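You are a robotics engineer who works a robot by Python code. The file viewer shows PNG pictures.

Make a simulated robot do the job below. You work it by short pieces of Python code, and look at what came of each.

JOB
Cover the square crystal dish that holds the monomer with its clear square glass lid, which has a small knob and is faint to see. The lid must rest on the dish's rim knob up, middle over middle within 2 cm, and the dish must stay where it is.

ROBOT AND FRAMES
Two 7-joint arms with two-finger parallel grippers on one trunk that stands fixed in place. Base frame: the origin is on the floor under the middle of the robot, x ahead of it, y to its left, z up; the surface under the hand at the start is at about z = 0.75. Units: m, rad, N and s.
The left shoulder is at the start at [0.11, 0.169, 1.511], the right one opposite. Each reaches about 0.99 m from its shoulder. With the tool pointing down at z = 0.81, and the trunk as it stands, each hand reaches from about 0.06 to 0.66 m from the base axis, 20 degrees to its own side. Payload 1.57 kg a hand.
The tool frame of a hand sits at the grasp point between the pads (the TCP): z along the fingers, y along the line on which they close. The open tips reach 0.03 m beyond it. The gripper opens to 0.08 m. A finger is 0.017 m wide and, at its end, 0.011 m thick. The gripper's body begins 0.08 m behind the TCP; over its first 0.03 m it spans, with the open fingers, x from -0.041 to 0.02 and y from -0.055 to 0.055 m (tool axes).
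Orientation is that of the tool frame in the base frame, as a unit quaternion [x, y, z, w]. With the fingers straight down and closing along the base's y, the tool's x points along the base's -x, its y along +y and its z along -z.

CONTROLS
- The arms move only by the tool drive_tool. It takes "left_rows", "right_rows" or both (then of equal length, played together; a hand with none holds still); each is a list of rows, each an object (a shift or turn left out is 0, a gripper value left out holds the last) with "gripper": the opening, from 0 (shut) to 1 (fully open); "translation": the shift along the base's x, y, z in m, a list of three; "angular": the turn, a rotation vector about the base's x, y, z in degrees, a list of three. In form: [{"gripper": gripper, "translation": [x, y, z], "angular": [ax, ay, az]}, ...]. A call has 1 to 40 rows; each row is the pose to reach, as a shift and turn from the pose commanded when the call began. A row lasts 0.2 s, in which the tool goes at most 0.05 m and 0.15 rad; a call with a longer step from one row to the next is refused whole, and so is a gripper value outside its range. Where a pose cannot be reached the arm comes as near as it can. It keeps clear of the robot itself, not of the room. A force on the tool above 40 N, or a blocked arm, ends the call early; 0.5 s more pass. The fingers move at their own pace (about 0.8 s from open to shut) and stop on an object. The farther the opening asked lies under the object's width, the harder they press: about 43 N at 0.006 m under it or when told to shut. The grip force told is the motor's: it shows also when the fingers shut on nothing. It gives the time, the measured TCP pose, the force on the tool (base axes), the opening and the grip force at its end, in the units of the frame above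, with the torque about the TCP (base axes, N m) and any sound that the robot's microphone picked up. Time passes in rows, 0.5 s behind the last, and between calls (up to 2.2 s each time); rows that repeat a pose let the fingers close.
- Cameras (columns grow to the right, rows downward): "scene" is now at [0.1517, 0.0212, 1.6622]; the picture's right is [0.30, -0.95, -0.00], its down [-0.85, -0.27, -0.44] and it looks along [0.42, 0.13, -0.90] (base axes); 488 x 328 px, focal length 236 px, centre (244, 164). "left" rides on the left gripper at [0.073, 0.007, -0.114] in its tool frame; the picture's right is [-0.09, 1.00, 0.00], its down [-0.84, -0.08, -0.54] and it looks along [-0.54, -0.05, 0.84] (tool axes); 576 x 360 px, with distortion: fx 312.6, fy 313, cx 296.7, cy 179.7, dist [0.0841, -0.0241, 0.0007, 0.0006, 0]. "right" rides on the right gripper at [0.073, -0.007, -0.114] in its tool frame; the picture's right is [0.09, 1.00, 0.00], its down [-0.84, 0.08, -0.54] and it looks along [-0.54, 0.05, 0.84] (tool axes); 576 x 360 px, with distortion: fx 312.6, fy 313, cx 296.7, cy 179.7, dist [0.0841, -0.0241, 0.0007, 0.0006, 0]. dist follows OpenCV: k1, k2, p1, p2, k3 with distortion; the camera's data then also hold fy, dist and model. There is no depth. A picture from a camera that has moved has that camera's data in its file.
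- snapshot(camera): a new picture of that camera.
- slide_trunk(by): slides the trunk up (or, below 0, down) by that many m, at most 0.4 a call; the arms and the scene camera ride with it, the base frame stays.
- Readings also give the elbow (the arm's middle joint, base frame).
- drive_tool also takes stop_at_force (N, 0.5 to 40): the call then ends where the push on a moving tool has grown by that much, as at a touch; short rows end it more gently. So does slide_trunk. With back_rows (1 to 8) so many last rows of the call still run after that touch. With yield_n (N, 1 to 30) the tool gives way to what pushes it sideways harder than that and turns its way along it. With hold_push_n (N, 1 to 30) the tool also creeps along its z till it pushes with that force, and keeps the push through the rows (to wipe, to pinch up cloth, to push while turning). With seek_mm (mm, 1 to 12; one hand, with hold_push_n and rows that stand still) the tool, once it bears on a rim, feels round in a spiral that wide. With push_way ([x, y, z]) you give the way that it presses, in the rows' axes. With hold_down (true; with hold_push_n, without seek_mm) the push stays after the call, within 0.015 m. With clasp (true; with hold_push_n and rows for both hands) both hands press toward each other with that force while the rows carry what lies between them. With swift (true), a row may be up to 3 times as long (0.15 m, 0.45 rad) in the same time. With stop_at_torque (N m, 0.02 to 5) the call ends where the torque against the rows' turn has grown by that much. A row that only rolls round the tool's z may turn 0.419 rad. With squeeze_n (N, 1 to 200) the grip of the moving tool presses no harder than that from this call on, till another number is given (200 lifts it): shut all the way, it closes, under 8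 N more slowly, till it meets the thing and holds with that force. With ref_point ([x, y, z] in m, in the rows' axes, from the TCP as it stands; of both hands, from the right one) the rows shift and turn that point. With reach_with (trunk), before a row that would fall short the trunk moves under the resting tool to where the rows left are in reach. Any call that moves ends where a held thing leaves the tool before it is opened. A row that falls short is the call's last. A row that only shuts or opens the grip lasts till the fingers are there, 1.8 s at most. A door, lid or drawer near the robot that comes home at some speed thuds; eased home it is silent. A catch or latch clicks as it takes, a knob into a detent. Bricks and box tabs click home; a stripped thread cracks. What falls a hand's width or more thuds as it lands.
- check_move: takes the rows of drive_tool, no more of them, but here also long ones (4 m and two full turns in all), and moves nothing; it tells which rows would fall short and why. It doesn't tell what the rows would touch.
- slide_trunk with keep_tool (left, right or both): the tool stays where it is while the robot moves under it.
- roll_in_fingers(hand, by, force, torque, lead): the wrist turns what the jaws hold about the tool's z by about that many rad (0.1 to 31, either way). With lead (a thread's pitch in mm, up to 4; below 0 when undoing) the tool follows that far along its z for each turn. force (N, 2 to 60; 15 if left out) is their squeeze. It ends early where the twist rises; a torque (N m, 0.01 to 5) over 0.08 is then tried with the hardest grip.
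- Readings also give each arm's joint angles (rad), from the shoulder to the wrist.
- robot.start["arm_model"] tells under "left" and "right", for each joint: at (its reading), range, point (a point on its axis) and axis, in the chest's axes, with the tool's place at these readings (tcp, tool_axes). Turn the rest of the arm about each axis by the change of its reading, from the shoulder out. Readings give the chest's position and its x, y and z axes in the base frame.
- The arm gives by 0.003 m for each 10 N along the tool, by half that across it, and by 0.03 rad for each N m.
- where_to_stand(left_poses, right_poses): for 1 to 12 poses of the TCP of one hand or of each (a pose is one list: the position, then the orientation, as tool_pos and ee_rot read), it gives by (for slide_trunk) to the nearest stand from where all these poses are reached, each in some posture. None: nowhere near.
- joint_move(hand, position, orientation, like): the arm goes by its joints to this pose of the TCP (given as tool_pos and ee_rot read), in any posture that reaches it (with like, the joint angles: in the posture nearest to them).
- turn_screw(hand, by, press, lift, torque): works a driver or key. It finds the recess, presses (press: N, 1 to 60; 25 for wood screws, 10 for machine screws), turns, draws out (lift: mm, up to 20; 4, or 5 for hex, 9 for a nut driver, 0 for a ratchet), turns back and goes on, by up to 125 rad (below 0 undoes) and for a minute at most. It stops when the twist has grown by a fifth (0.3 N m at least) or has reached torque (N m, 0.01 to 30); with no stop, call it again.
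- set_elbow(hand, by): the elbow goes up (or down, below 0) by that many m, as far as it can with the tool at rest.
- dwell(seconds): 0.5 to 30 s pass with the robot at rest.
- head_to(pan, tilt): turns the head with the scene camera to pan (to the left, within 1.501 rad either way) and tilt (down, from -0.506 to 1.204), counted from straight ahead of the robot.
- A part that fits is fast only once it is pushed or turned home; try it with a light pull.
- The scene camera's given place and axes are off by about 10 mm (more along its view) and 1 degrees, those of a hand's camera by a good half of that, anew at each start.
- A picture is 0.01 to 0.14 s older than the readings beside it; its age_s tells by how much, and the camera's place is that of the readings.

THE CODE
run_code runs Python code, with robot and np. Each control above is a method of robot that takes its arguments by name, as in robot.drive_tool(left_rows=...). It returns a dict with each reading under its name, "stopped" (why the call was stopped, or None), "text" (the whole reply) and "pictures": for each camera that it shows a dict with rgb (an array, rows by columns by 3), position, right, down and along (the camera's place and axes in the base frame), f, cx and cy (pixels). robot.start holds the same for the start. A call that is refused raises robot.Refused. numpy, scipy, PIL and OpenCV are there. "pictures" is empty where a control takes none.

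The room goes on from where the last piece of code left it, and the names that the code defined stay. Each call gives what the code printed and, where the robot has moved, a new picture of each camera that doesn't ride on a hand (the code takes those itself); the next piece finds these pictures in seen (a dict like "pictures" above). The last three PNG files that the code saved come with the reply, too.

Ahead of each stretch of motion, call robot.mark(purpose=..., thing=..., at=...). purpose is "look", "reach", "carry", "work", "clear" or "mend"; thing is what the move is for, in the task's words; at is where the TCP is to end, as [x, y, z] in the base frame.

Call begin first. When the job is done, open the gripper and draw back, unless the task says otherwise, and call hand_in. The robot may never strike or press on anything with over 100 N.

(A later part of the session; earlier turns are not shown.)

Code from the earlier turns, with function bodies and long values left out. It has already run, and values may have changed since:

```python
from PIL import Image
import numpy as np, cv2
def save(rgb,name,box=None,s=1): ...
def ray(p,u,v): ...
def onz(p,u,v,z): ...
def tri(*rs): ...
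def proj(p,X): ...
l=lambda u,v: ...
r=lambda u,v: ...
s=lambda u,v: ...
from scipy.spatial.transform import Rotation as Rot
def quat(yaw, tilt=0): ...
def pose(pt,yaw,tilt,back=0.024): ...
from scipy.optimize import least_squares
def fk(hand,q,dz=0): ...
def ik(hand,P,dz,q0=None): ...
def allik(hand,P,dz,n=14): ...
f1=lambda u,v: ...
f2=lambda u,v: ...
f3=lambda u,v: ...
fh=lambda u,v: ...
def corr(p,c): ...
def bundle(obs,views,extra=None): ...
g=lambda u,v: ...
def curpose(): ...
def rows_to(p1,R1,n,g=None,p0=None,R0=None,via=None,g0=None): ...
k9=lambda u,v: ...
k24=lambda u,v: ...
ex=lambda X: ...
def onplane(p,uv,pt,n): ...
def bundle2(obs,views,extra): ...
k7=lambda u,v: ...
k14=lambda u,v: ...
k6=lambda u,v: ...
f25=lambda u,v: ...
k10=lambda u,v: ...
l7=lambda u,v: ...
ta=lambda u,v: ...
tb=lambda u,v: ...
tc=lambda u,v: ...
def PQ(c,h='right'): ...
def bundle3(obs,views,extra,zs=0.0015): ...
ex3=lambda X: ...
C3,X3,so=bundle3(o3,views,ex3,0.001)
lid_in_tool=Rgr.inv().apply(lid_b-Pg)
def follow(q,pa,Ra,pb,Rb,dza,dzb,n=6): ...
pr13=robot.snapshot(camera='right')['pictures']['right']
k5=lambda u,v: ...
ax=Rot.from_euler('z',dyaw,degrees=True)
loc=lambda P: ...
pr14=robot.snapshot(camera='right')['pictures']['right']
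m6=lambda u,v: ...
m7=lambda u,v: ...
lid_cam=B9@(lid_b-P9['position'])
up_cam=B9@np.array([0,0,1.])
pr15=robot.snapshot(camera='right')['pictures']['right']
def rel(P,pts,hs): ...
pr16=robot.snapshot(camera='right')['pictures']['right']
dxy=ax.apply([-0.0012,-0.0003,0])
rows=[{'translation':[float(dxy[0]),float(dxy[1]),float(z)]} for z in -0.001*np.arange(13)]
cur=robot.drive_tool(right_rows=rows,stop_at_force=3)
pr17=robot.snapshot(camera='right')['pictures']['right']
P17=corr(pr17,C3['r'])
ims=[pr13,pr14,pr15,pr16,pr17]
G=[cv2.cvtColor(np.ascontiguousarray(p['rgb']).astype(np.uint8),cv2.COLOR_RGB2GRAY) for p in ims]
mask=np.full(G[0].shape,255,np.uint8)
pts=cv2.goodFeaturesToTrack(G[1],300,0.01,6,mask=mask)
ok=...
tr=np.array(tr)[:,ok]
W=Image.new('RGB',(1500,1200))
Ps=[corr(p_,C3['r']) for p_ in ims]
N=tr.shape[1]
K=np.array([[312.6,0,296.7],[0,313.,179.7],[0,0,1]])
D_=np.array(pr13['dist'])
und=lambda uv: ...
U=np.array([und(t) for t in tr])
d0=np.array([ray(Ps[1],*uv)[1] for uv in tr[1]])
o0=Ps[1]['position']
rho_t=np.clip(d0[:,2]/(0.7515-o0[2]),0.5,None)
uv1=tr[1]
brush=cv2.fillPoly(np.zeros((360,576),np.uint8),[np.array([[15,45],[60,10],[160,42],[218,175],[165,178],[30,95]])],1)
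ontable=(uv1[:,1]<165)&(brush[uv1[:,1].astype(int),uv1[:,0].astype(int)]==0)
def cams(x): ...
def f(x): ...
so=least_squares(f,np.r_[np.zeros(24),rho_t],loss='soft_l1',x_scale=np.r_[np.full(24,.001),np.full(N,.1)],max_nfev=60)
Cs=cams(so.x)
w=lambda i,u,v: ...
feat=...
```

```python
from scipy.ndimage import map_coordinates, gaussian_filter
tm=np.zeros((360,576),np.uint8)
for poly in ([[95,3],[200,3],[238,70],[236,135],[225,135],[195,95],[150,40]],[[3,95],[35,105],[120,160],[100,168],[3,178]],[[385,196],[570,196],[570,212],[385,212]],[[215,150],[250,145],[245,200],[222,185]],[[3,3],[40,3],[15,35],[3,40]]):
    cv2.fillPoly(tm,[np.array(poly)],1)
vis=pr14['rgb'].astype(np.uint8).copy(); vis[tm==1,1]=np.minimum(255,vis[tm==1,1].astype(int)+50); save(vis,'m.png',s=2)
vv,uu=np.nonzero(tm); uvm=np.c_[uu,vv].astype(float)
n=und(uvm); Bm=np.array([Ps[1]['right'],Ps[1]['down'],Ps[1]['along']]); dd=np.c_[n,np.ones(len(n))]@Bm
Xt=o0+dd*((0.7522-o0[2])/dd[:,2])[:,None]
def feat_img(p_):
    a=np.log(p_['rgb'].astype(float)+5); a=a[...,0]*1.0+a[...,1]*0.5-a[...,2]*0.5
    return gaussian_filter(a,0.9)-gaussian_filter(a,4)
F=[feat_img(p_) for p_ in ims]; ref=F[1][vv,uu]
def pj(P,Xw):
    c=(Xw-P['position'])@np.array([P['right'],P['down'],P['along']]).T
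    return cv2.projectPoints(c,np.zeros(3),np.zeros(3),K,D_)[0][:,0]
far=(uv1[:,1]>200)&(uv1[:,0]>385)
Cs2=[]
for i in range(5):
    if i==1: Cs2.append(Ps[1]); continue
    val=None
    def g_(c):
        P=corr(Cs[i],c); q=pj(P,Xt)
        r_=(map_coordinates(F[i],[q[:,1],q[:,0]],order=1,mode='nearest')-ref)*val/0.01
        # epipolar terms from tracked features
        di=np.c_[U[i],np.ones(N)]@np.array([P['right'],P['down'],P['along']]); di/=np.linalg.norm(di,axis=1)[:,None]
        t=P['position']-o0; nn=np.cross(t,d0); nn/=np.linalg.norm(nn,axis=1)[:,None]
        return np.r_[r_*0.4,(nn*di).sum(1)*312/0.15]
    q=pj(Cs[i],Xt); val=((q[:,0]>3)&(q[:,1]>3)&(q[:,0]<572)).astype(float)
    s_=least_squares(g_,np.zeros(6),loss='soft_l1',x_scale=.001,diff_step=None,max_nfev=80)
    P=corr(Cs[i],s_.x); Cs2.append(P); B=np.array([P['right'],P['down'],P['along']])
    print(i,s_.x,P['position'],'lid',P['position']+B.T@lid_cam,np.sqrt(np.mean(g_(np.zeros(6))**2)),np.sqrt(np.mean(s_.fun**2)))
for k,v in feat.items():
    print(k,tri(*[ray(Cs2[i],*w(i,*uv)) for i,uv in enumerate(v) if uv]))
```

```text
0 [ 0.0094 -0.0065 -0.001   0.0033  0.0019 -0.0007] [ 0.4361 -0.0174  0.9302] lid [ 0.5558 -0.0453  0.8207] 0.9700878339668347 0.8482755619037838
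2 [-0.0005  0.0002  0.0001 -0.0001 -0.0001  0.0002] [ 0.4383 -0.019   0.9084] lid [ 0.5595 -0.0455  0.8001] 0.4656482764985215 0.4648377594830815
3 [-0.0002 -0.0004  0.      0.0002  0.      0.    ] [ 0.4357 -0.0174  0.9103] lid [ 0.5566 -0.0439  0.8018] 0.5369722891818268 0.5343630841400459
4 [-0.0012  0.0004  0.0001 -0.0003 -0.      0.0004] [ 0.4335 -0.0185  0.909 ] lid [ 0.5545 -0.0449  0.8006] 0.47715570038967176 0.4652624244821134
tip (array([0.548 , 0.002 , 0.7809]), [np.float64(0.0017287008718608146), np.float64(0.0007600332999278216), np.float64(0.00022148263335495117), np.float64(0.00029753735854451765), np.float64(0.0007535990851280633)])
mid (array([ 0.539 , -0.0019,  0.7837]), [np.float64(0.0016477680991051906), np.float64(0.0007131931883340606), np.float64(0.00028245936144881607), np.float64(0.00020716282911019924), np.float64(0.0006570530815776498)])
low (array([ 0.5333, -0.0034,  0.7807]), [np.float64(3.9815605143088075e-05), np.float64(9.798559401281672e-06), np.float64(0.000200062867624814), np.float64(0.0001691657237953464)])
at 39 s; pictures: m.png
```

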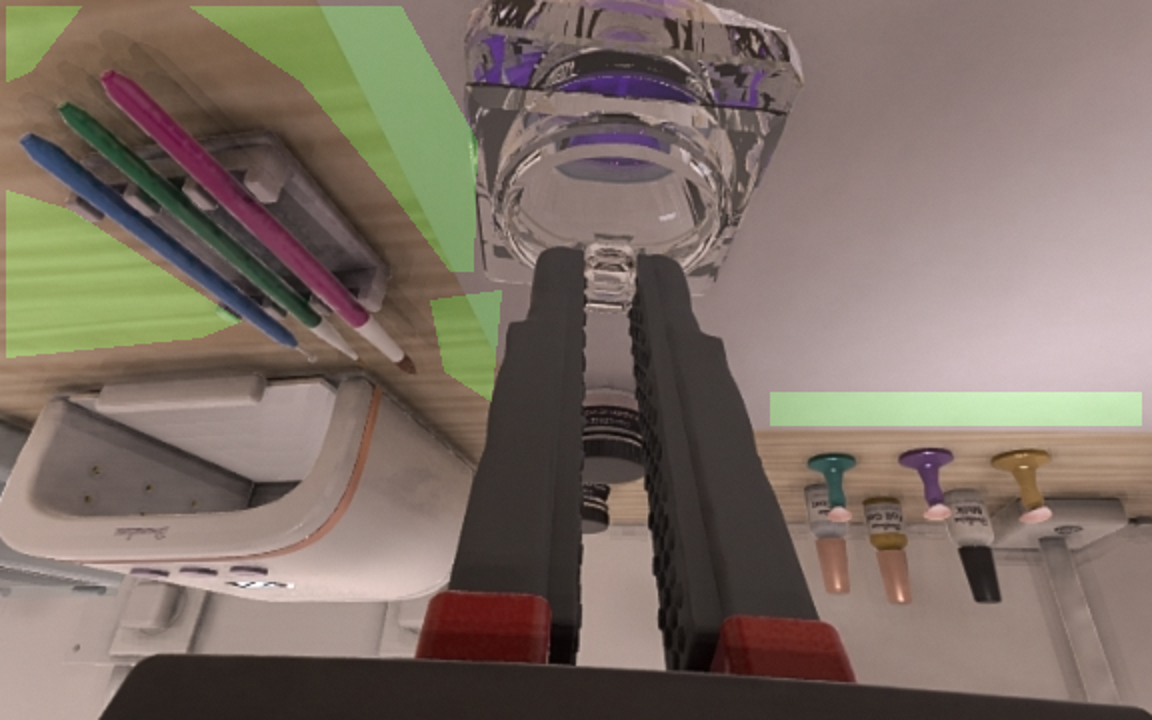

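```python
tm=np.zeros((360,576),np.uint8)
for poly in ([[95,3],[190,3],[225,85],[230,135],[225,135],[195,95],[150,40]],[[3,100],[35,110],[105,160],[95,168],[3,174]],[[388,208],[570,208],[570,221],[388,221]],[[218,152],[245,150],[243,195],[224,180]],[[3,3],[40,3],[15,35],[3,40]]):
    cv2.fillPoly(tm,[np.array(poly)],1)
vv,uu=np.nonzero(tm); uvm=np.c_[uu,vv].astype(float)
n=und(uvm); dd=np.c_[n,np.ones(len(n))]@Bm
zt=np.where((uu>170),0.7525,0.7515)
Xt=o0+dd*((zt-o0[2])/dd[:,2])[:,None]; ref=F[1][vv,uu]
st_=(uv1[:,0]>400)&(uv1[:,0]<530)&(uv1[:,1]>222)&(uv1[:,1]<238)
Xs=o0+d0[st_]*((0.903-o0[0])/d0[st_,0])[:,None]; print(st_.sum(),Xs[:,2])
Cs2=[]
for i in range(5):
    if i==1: Cs2.append(Ps[1]); continue
    def g_(c):
        P=corr(Cs[i],c); q=pj(P,Xt)
        r_=(map_coordinates(F[i],[q[:,1],q[:,0]],order=1,mode='nearest')-ref)*val/0.01
        di=np.c_[U[i],np.ones(N)]@np.array([P['right'],P['down'],P['along']]); di/=np.linalg.norm(di,axis=1)[:,None]
        t=P['position']-o0; nn=np.cross(t,d0); nn/=np.linalg.norm(nn,axis=1)[:,None]
        return np.r_[r_*0.4,(nn*di).sum(1)*312/0.2,np.ravel(pj(P,Xs)-tr[i][st_])/0.15]
    q=pj(Cs[i],Xt); val=((q[:,0]>3)&(q[:,1]>3)&(q[:,0]<572)).astype(float)
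    s_=least_squares(g_,np.zeros(6),loss='soft_l1',x_scale=.001,max_nfev=80)
    P=corr(Cs[i],s_.x); Cs2.append(P); B=np.array([P['right'],P['down'],P['along']])
    print(i,s_.x,P['position'],'lid',P['position']+B.T@lid_cam,np.sqrt(np.mean(g_(np.zeros(6))**2)),np.sqrt(np.mean(s_.fun**2)))
for k,v in feat.items():
    print(k,tri(*[ray(Cs2[i],*w(i,*uv)) for i,uv in enumerate(v) if uv]))
print('boreN',tri(ray(Cs2[0],*m7(610,121)),ray(Cs2[1],*m6(640,229)),ray(Cs2[2],*m6(630,238)),ray(Cs2[3],*m6(625,257))))
```

```text
14 [0.7591 0.7626 0.7613 0.7504 0.753  0.7621 0.7539 0.7537 0.7507 0.7582
 0.7633 0.7528 0.7532 0.7641]
0 [ 0.0002 -0.0001  0.0006  0.0003 -0.0015  0.0009] [ 0.4352 -0.0205  0.9267] lid [ 0.5562 -0.0474  0.8183] 0.5673916241924082 0.2783502518185505
2 [-0.     -0.0001 -0.0002 -0.0002  0.0003 -0.0004] [ 0.438  -0.019   0.9091] lid [ 0.559  -0.0455  0.8007] 0.28452496492881824 0.25201921559959706
3 [ 0.0001 -0.     -0.0002 -0.0003  0.0003 -0.0001] [ 0.4357 -0.0179  0.9107] lid [ 0.5565 -0.0443  0.8021] 0.27362726831875284 0.243787812577311
4 [-0.0008 -0.     -0.0005 -0.0002  0.0003  0.0002] [ 0.4334 -0.0184  0.9094] lid [ 0.5544 -0.0448  0.801 ] 0.30823637304744894 0.22125406415805693
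tip (array([ 0.535 , -0.0009,  0.796 ]), [np.float64(0.00013820594704693604), np.float64(0.0003328810983459247), np.float64(0.00025689069428356555), np.float64(1.6352138392710556e-05), np.float64(0.00017457123568083994)])
mid (array([ 0.5271, -0.0043,  0.7984]), [np.float64(0.00020551115908920878), np.float64(0.00025948419262203707), np.float64(0.0002702117835843592), np.float64(0.00019524546243468934), np.float64(8.79290644376903e-05)])
low (array([ 0.5285, -0.0042,  0.7872]), [np.float64(4.780762098950328e-05), np.float64(7.577877073865526e-05), np.float64(8.122724611129794e-05), np.float64(3.110559119048429e-05)])
boreN (array([ 0.528 , -0.0386,  0.7929]), [np.float64(0.0013721978193570602), np.float64(0.00012093469999801392), np.float64(0.0005661841762421981), np.float64(0.0008853010182761343)])
at 39 s; pictures: none, as the robot has not moved
```

```python
p0,R0=curpose()
robot.mark(purpose="clear",thing="glass lid on the crystal dish",at=[float(x) for x in p0+[-0.05,0,0.09]])
cur=robot.drive_tool(right_rows=[{'gripper':0.34}]); cur18=cur
print(cur['text'])
pr18=robot.snapshot(camera='right')['pictures']['right']
save(pr18['rgb'],'r.png',(205,0,425,160),6); print(pr18['position'])
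```

```text
t: 40.0
left_tool_pos: [0.6404, 0.3122, 1.0116]
left_ee_rot: [0.002, 1.0, 0.0, -0.001]
left_wrist_force: [0.2, -0.7, 0.4]
left_mean force: [-0.15, 0.1, -0.16]
left_wrist_torque: [-0.03, 0.02, -0.01]
left_width: 0.0797
left_grip_force: 0.0
left_joint angles: [-0.618, 0.611, 0.592, -0.021, -0.241, -0.529, -0.56]
left_elbow: [0.4751, 0.211, 1.3005]
right_tool_pos: [0.5453, -0.0416, 0.8438]
right_ee_rot: [0.142, 0.958, -0.037, 0.246]
right_wrist_force: [-0.1, 0.2, -0.5]
right_mean force: [0.01, -0.33, 1.17]
right_wrist_torque: [0.02, 0.02, 0.01]
right_width: 0.0272
right_grip_force: 0.1
right_joint angles: [-0.642, 0.038, 0.332, 0.527, 0.267, -0.635, 1.087]
right_elbow: [0.3053, -0.1521, 1.0131]
right joints allow a turn about the tool's z of: [2.793, -4.363]
trunk travel left (down, up): [-0.728, 0.162]
chest position: [0.0042, -0.0002, 1.3284]
chest axes: [[1.0, 0.0, -0.0029], [0.0, 1.0, -0.0003], [0.0029, 0.0003, 1.0]]
head pan, tilt: [0.099, 0.82]
[ 0.4297 -0.0129  0.9092]
at 40 s; pictures: scene, r.png
```

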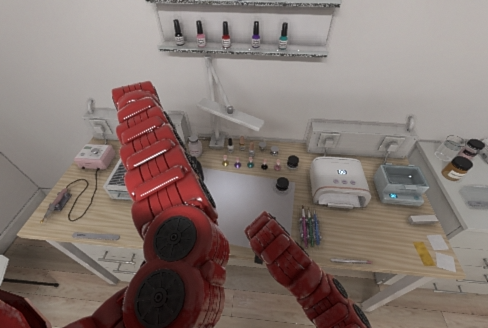

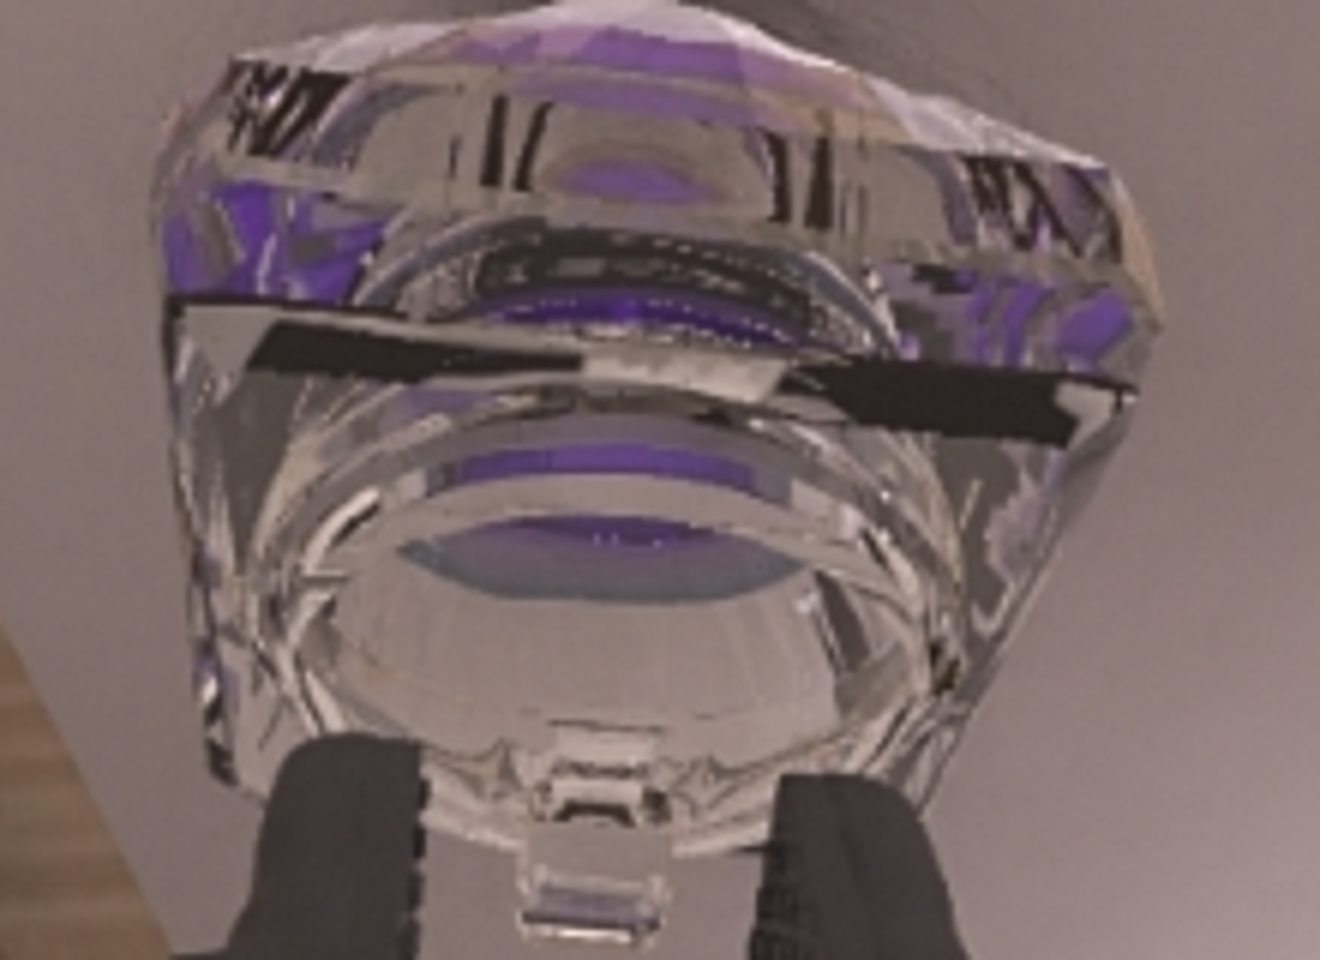

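```python
P18=corr(pr18,C3['r'])
W=Image.new('RGB',(1320,1080))
W.paste(Image.fromarray(pr18['rgb'].astype(np.uint8)).crop((255,25,375,75)).resize((1320,550),Image.BICUBIC),(0,0))
W.paste(Image.fromarray(pr18['rgb'].astype(np.uint8)).crop((230,115,380,170)).resize((1320,484),Image.BICUBIC),(0,560))
W.save('w.png')
# model points in the lid frame from the held pose (picture 17)
B=np.array([P17['right'],P17['down'],P17['along']]); Lc=P17['position']+B.T@lid_cam
ex_=ax.apply([1,0,0])
def lidpt(uv,x): return ax.inv().apply(onplane(P17,uv,Lc+x*ex_,ex_)-Lc)
MP={'nR':lidpt(m6(168,251),-.03325),'nL':lidpt(m6(1131,342),-.03325),'kdark':lidpt(m6(590,918),.005),'fR':lidpt(m6(232,833),.03325)}
print({k:(v*1000).round(1) for k,v in MP.items()})
ob={'nR':m6(168,297),'nL':m6(1138,390),'kdark':m6(590,920)}
P18b=P17 if False else P18
def fl_(x):
    R=ax*Rot.from_rotvec(x[3:]); return np.r_[np.ravel([proj(P17,Lc+ax.apply(x[:3])+R.apply(MP[k]))-(np.array(uv)-[0.3,0.9]) for k,uv in ob.items()])/0.4,x[3]/0.02,x[:3]/0.005]
s_=least_squares(fl_,np.zeros(6)); print(s_.x[:3]*1000,np.degrees(s_.x[3:]),s_.fun.round(1))
rel(P18,dict(cL=m6(1165,325),cR=m6(152,207),bN=m6(640,297),bR=m6(510,310),bL=m6(800,338)),(0.003,0.005,0.007))
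```

```text
{'nR': array([-33.2, -33.1,  -0.2]), 'nL': array([-33.3,  33.2,   0.3]), 'kdark': array([ 5. ,  0. , 25.7]), 'fR': array([ 33.3, -34.1,   0.6])}
[ 0.0316  0.1086 -1.7938] [-0.1659  9.0555 -0.2982] [-0.1 -0.1 -0.1  0.1  0.2  0.  -0.1  0.   0.  -0.4]
lid [ 0.5543 -0.0438  0.8001]
   0.003 0.7971 {'cL': [-32.1, 36.3], 'cR': [-34.3, -34.4], 'bN': [-30.9, -0.7], 'bR': [-28.9, -9.7], 'bL': [-28.7, 11.2]} bore [-4.9  0.5] 26.0
   0.005 0.7951 {'cL': [-30.5, 37.1], 'cR': [-32.7, -34.8], 'bN': [-29.3, -0.5], 'bR': [-27.2, -9.8], 'bL': [-27.0, 11.5]} bore [-2.8  0.6] 26.5
   0.007 0.7931 {'cL': [-28.8, 37.9], 'cR': [-31.1, -35.3], 'bN': [-27.6, -0.4], 'bR': [-25.5, -9.8], 'bL': [-25.3, 11.9]} bore [-0.7  0.8] 27.0
at 40 s; pictures: w.png
```

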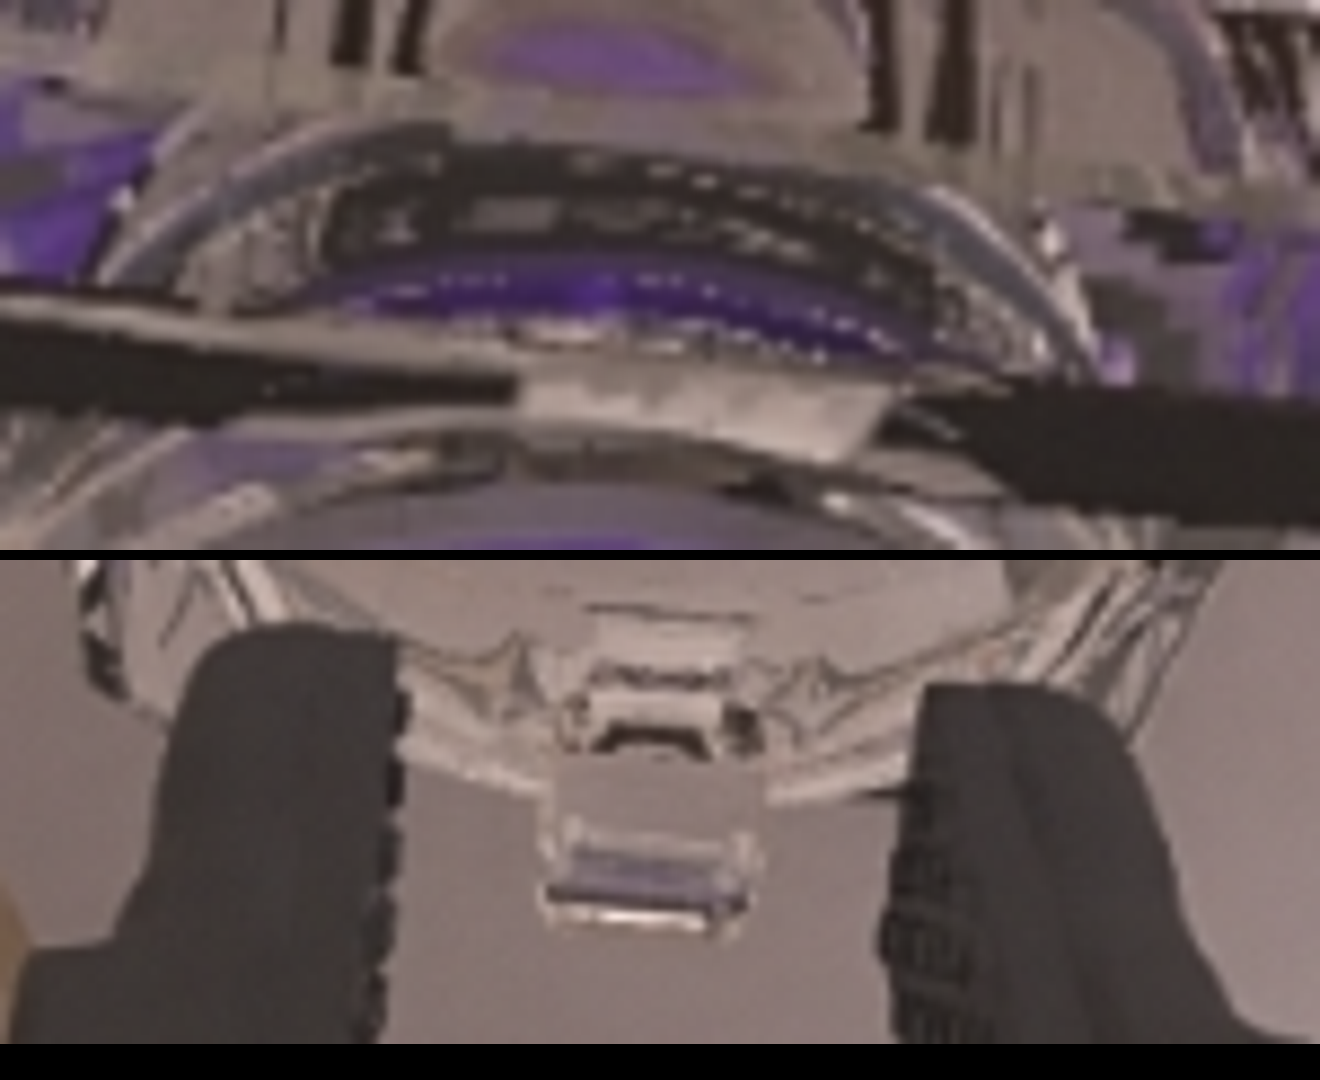

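```python
p0,R0=curpose()
d=ax.apply([0.003,0,0])+[0,0,-0.0008]
robot.mark(purpose="mend",thing="glass lid, caught on the dish's near rim",at=[float(x) for x in p0+d+ax.apply([0.003,0,0])])
T=[float(x) for x in d]
cur=robot.drive_tool(right_rows=[{'translation':T,'gripper':0.27},{'translation':T,'gripper':0.22},{'translation':T,'gripper':0.0}],squeeze_n=18); cur19=cur
print(cur['stopped'],cur['t'],cur['right_tool_pos'],cur['right_ee_rot'],cur['right_wrist_force'],cur.get('right_mean force'),cur['right_width'],cur['right_grip_force'])
pr19=robot.snapshot(camera='right')['pictures']['right']
save(pr19['rgb'],'r.png',(205,0,425,165),6); print(pr19['position'])
```

```text
None 41.3 [0.549, -0.0421, 0.8432] [0.141, 0.958, -0.037, 0.246] [0.2, -0.3, -0.7] [0.07, -0.16, 0.1] 0.0115 15.6
[ 0.4334 -0.0148  0.908 ]
at 41 s; pictures: scene, r.png
```

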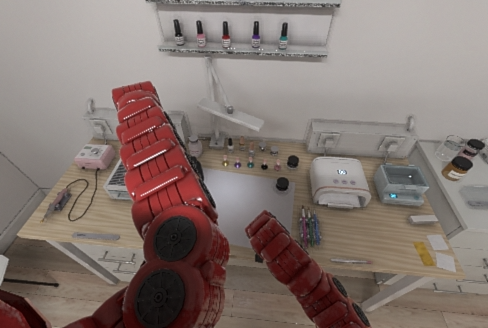

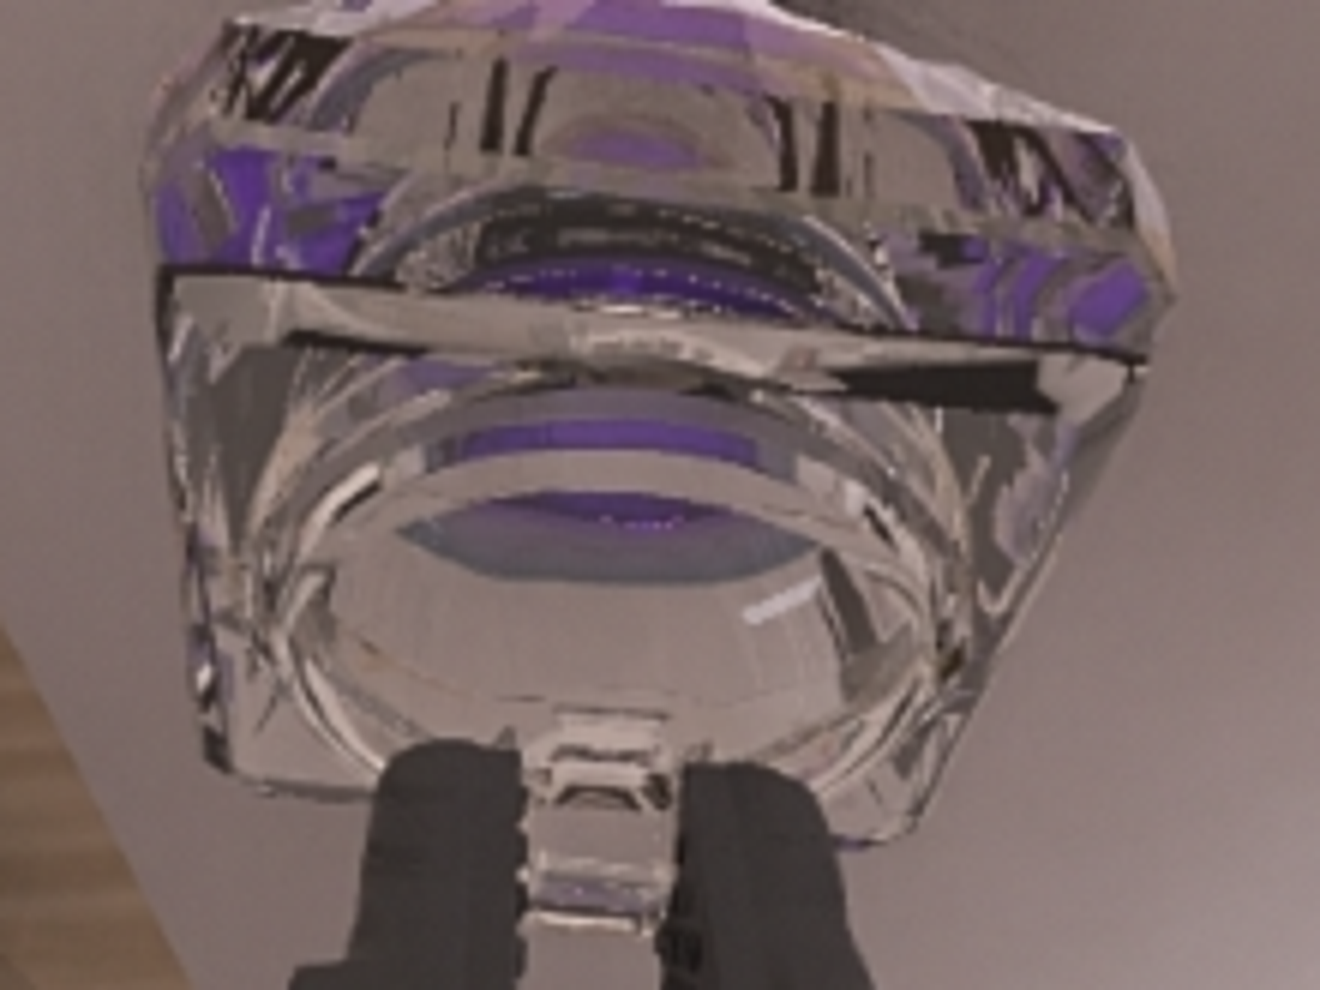

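```python
rows=[{'translation':[float(x) for x in ax.apply([a,0,0])]} for a in (0.0006,0.0012,0.0018,0.0024,0.003)]
cur=robot.drive_tool(right_rows=rows,stop_at_force=2.5); cur20=cur
print(cur['stopped'],cur['t'],cur['right_tool_pos'],cur['right_ee_rot'],cur['right_wrist_force'],cur.get('right_mean force'),cur['right_width'],cur['right_grip_force'])
pr20=robot.snapshot(camera='right')['pictures']['right']
save(pr20['rgb'],'r.png',(205,0,425,165),6); print(pr20['position'])
```

```text
None 42.7 [0.5525, -0.0433, 0.8423] [0.141, 0.959, -0.037, 0.245] [-1.2, 0.3, 0.0] None 0.0114 15.8
[ 0.4357 -0.0152  0.9089]
at 43 s; pictures: scene, r.png
```

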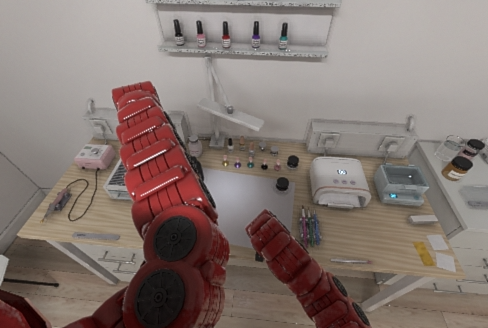

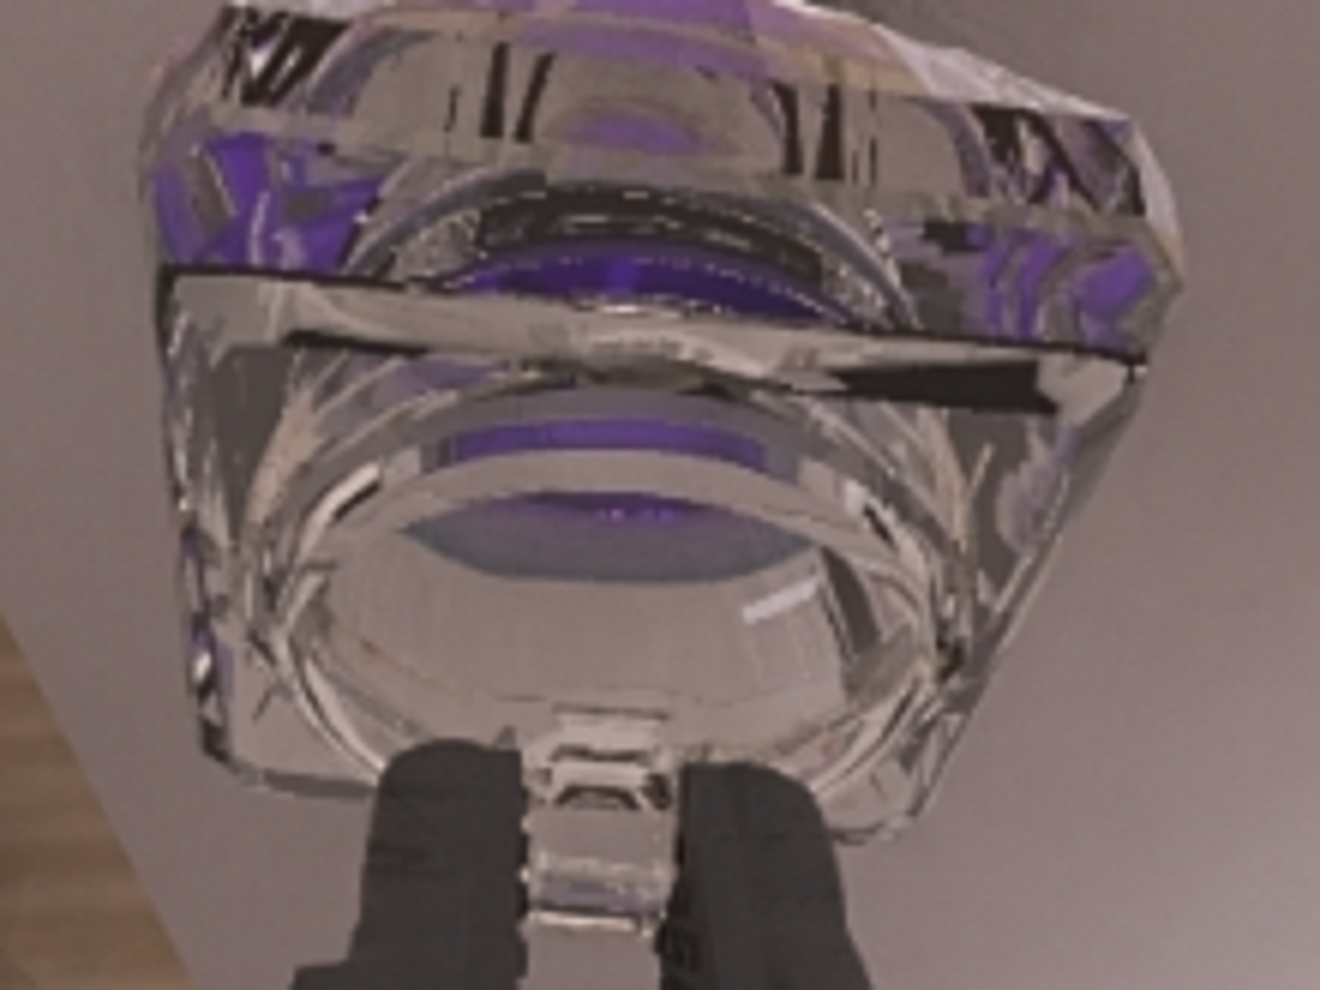

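```python
def refine(p_):
    P0=corr(p_,C3['r']); g=cv2.cvtColor(np.ascontiguousarray(p_['rgb']).astype(np.uint8),cv2.COLOR_RGB2GRAY)
    q,s_,_=cv2.calcOpticalFlowPyrLK(G[1],g,tr[1].reshape(-1,1,2).astype(np.float32),None,winSize=(15,15),maxLevel=3); q=q[:,0]
    Fi=feat_img(p_); Ui=und(q)
    def a_(c): return np.r_[np.ravel(pj(corr(P0,c),Xall)-q)/0.3,c/np.array([.01]*3+[.003]*3)]
    c0=least_squares(a_,np.zeros(6),loss='soft_l1',x_scale=.001).x; P1=corr(P0,c0)
    qq=pj(P1,Xt); val=((qq[:,0]>3)&(qq[:,1]>3)&(qq[:,0]<572)).astype(float)
    def g_(c):
        P=corr(P1,c); qq=pj(P,Xt)
        return np.r_[(map_coordinates(Fi,[qq[:,1],qq[:,0]],order=1,mode='nearest')-ref)*val/0.01*0.4,np.ravel(pj(P,Xall)-q)/0.3]
    return corr(P1,least_squares(g_,np.zeros(6),loss='soft_l1',x_scale=.001,max_nfev=60).x)
Xall=np.array([tri(*[ray(Cs2[i],*tr[i][j]) for i in range(5)])[0] for j in range(N)])
R18,R19,R20=refine(pr18),refine(pr19),refine(pr20)
for nm,P,uvs in (('14',Cs2[1],[(1184,250),(160,128)]),('15',Cs2[2],[(1185,265),(137,145)]),('17',Cs2[4],[(1163,320),(152,203)]),('18',R18,[(1165,325),(152,207)]),('19',R19,[(1175,295),(141,172)]),('20',R20,[(1184,282),(138,158)])):
    B=np.array([P['right'],P['down'],P['along']])
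    print(nm,'hand',(ax.inv().apply(P['position']+B.T@lid_cam)*1000).round(1),'dish',[(ax.inv().apply(onz(P,*m6(*uv),0.7935))*1000).round(1)[:2] for uv in uvs])
```

```text
14 hand [547.3 112.5 804.3] dish [array([515.1, 150.9]), array([512.9,  77.6])]
15 hand [549.2 114.  800.7] dish [array([515.5, 151.5]), array([513.5,  78.2])]
17 hand [544.6 113.4 801. ] dish [array([515.7, 151.2]), array([513.4,  78. ])]
18 hand [544.2 113.7 800. ] dish [array([515. , 151.5]), array([512.6,  78.6])]
19 hand [547.4 113.6 799.1] dish [array([514.9, 150.8]), array([512.6,  78.2])]
20 hand [550.3 113.4 798.9] dish [array([516.5, 150.7]), array([514.3,  78. ])]
at 43 s; pictures: none, as the robot has not moved
```

```python
p0,R0=curpose()
robot.mark(purpose="clear",thing="glass lid on the crystal dish",at=[float(x) for x in p0+[-0.05,0,0.09]])
cur=robot.drive_tool(right_rows=[{'gripper':0.34}]); cur21=cur
print(cur['text'])
pr21=robot.snapshot(camera='right')['pictures']['right']
save(pr21['rgb'],'r.png',(205,0,425,165),6); print(pr21['position'])
```

```text
t: 43.6
left_tool_pos: [0.6404, 0.312, 1.0116]
left_ee_rot: [0.002, 1.0, 0.0, -0.001]
left_wrist_force: [0.0, 0.6, -0.2]
left_mean force: [0.11, -0.19, 0.32]
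left_wrist_torque: [-0.02, -0.01, 0.04]
left_width: 0.0797
left_grip_force: 0.0
left_joint angles: [-0.618, 0.611, 0.592, -0.021, -0.241, -0.529, -0.56]
left_elbow: [0.4751, 0.211, 1.3005]
right_tool_pos: [0.5519, -0.0439, 0.8436]
right_ee_rot: [0.141, 0.959, -0.037, 0.245]
right_wrist_force: [-0.1, 0.1, -1.0]
right_mean force: [-0.36, 0.58, 0.16]
right_wrist_torque: [0.01, 0.01, 0.0]
right_width: 0.0271
right_grip_force: 0.1
right_joint angles: [-0.639, 0.045, 0.333, 0.518, 0.274, -0.628, 1.07]
right_elbow: [0.3091, -0.1489, 1.0126]
right joints allow a turn about the tool's z of: [2.793, -4.363]
trunk travel left (down, up): [-0.728, 0.162]
chest position: [0.0041, -0.0003, 1.3284]
chest axes: [[1.0, 0.0, -0.0028], [0.0, 1.0, -0.0003], [0.0028, 0.0003, 1.0]]
head pan, tilt: [0.099, 0.82]
[ 0.4379 -0.016   0.9081]
at 44 s; pictures: scene, r.png
```

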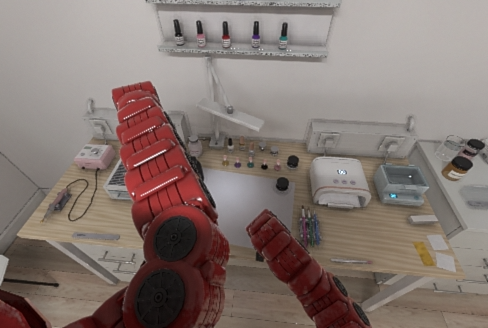

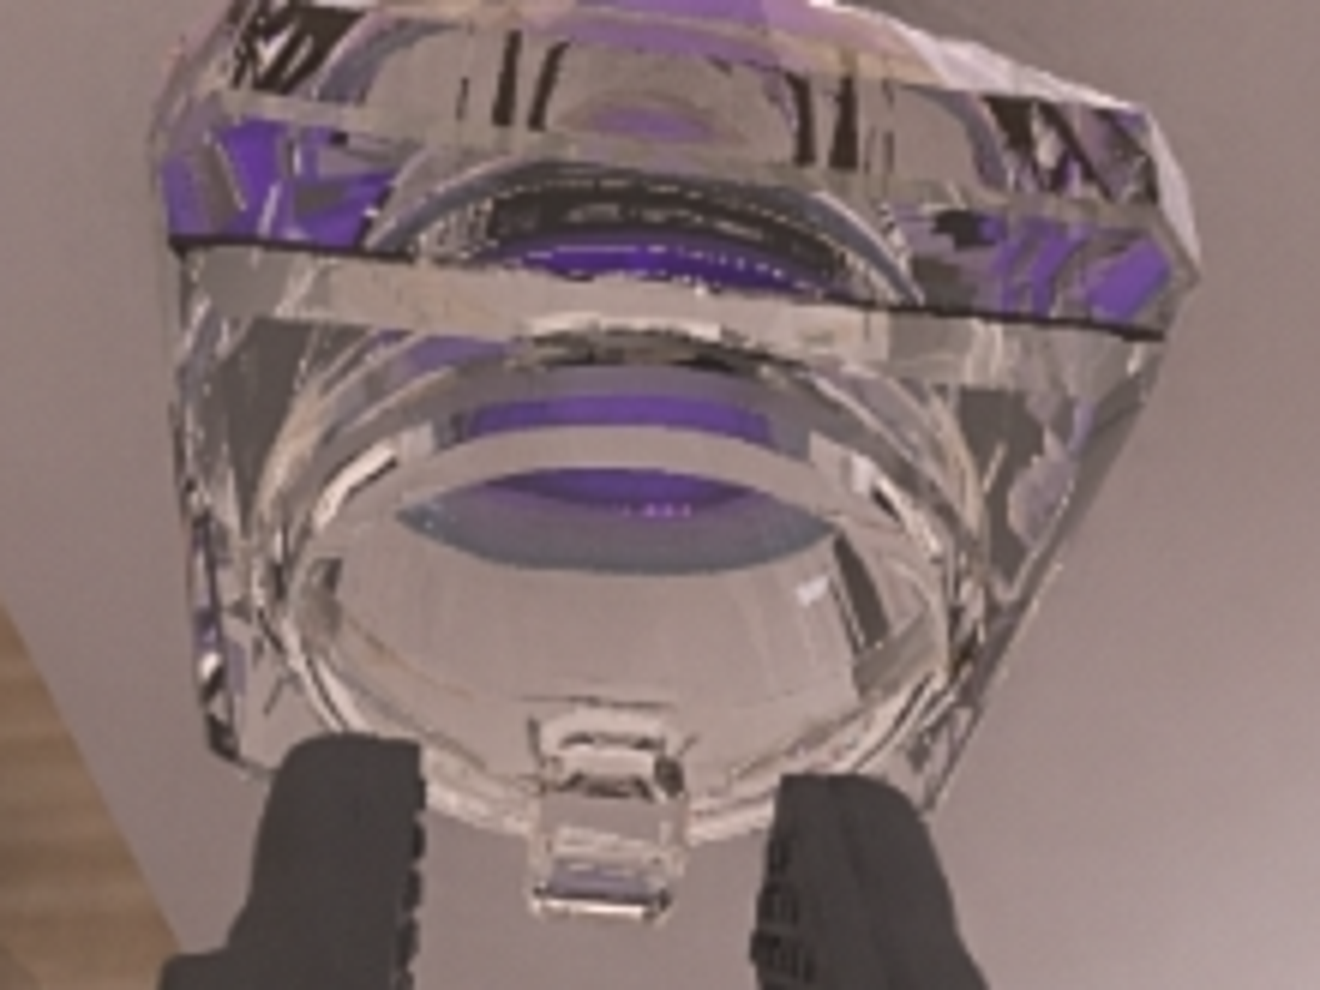

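```python
R21=refine(pr21)
def lidfit(P,ob):
    B=np.array([P['right'],P['down'],P['along']]); Lc=P['position']+B.T@lid_cam
    def fl_(x):
        R=ax*Rot.from_rotvec(x[3:]); return np.r_[np.ravel([proj(P,Lc+ax.apply(x[:3])+R.apply(MP[k]))-np.array(uv) for k,uv in ob.items()])/0.4,x[3]/0.05,x[:3]/0.01]
    s_=least_squares(fl_,np.zeros(6)); c=ax.inv().apply(Lc)+s_.x[:3]; R=Rot.from_rotvec(s_.x[3:])
    sd=np.sqrt(np.diag(np.linalg.inv(s_.jac.T@s_.jac)))
    return 'ctr',(c*1000).round(1),'rot',np.degrees(s_.x[3:]).round(1),'near',((c+R.apply([-.033,0,0]))*1000).round(1),'far',((c+R.apply([.033,0,0]))*1000).round(1),'sd',(sd[:3]*1000).round(1),np.degrees(sd[3:]).round(1)
for nm,P,ob,uvs in (('17',Cs2[4],{'nR':(168,251),'nL':(1131,342),'kdark':(590,918)},[(1163,320),(152,203)]),('18',R18,{'nR':(168,297),'nL':(1138,390),'kdark':(590,920)},[(1165,325),(152,207)]),
   ('19',R19,{'nR':(160,268),'nL':(1148,358),'kdark':(595,913)},[(1175,295),(141,172)]),('20',R20,{'nR':(160,268),'nL':(1148,358),'kdark':(595,913)},[(1184,282),(138,158)]),('21',R21,{'nR':(168,240),'nL':(1165,335),'kdark':(600,897)},[(1200,268),(150,145)])):
    print(nm,*lidfit(P,{k:m6(*v) for k,v in ob.items()}),'dish',[(ax.inv().apply(onz(P,*m6(*uv),0.7935))*1000).round(1)[:2] for uv in uvs])
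save(pr21['rgb'],'r.png',(222,10,322,80),13)
save(pr20['rgb'],'r2.png',(225,90,385,160),9)
```

```text
17 ctr [544.6 113.4 801. ] rot [ 0.  -0.1 -0. ] near [511.6 113.4 800.9] far [577.6 113.4 801. ] sd [0.4 0.8 0.4] [2.3 1.  2. ] dish [array([515.7, 151.2]), array([513.4,  78. ])]
18 ctr [544.4 114.  798.6] rot [-0.3  8.9 -0.4] near [511.8 114.2 803.7] far [577.  113.7 793.5] sd [0.4 0.7 0.4] [1.7 0.7 1.7] dish [array([515. , 151.5]), array([512.6,  78.6])]
19 ctr [545.4 114.3 798.7] rot [0.7 7.1 1. ] near [512.7 113.7 802.7] far [578.2 114.9 794.6] sd [0.4 0.9 0.3] [2.4 0.7 2.2] dish [array([514.9, 150.8]), array([512.6,  78.2])]
20 ctr [548.3 114.1 798.5] rot [0.7 7.1 1. ] near [515.5 113.5 802.5] far [581.  114.7 794.4] sd [0.4 0.9 0.3] [2.4 0.7 2.2] dish [array([516.5, 150.7]), array([514.3,  78. ])]
21 ctr [546.9 113.5 798.2] rot [-0.4  7.3 -0.4] near [514.1 113.8 802.4] far [579.6 113.3 794. ] sd [0.5 0.9 0.4] [2.4 0.8 2.2] dish [array([515.8, 150.9]), array([513.7,  78.3])]
at 44 s; pictures: r.png, r2.png
```

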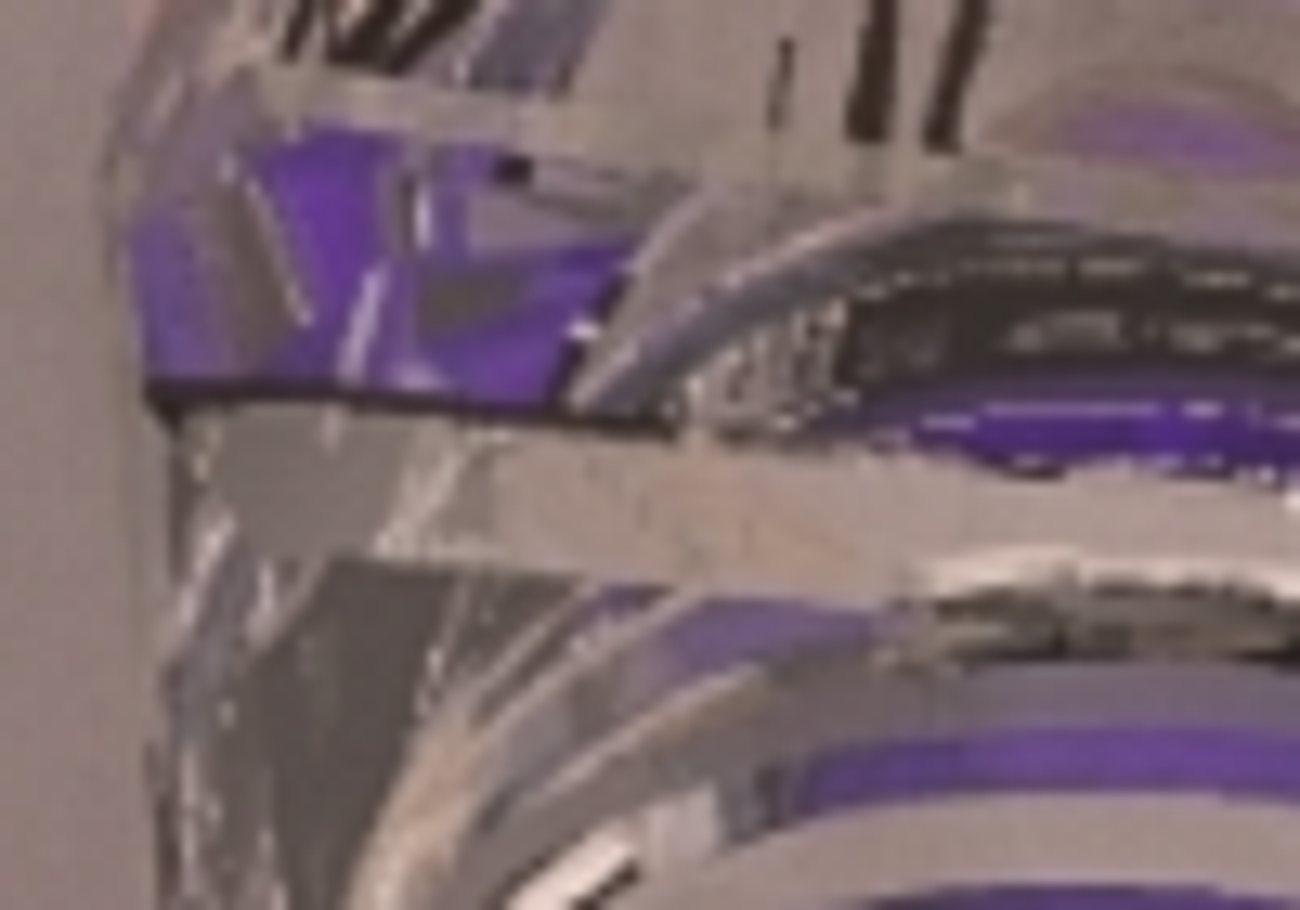

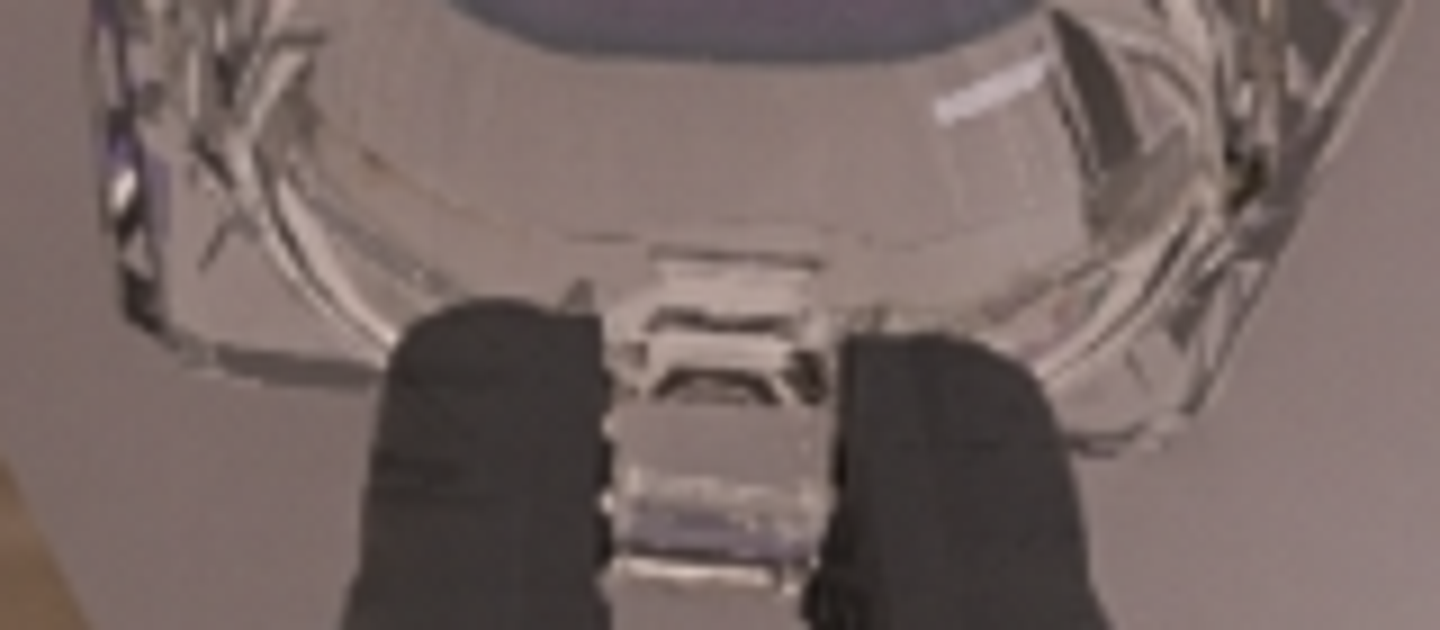

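```python
p0,R0=curpose()
robot.mark(purpose="mend",thing="glass lid, lowering its near side into the dish",at=[float(x) for x in p0+ax.apply([-0.004,0,0])+[0,0,-0.005]])
cur=robot.drive_tool(right_rows=[{'gripper':0.0}],squeeze_n=20); cur22=cur
print(cur['stopped'],cur['t'],cur['right_tool_pos'],cur['right_ee_rot'],cur['right_wrist_force'],cur.get('right_mean force'),cur['right_width'],cur['right_grip_force'])
pr22=robot.snapshot(camera='right')['pictures']['right']
save(pr22['rgb'],'r.png',(205,0,425,165),6)
R22=refine(pr22); B=np.array([R22['right'],R22['down'],R22['along']]); hand22=R22['position']+B.T@lid_cam
print('hand',ax.inv().apply(hand22)*1000)
p0,R0=curpose()
far_local=np.array([0.5796,0.1135,0.7945]); ref=ax.apply(far_local)-hand22+R0.apply(lid_in_tool); print(ref)
ey=ax.apply([0,1,0]); ex_=ax.apply([1,0,0])
steps=[(0.8,0),(1.6,0),(2.0,0.6),(2.3,1.3),(2.4,2.1),(2.4,3),(2.2,4),(2.1,5),(2,5.8),(2,6.5),(2,7)]
rows=[{'translation':[float(x) for x in ex_*a/1000],'angular':[float(x) for x in -ey*b]} for a,b in steps]
Rr=Rot.from_rotvec(-ey*7,degrees=True); tcp_shift=ex_*0.002+ref-Rr.apply(ref); print(tcp_shift)
print(robot.check_move(right_rows=[{'translation':[float(x) for x in tcp_shift],'angular':rows[-1]['angular']}])['text'])
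ref_far=ref; ref=F[1][vv,uu]
```

```text
None 45.1 [0.5528, -0.0435, 0.843] [0.141, 0.958, -0.037, 0.246] [0.0, -1.3, 1.0] [0.24, 0.12, 0.15] 0.0111 18.3
hand [550.4606 113.3925 798.5956]
[ 0.0378 -0.0116 -0.0482]
[-0.0034  0.001  -0.0052]
every row is in reach
at 45 s; pictures: scene, r.png
```

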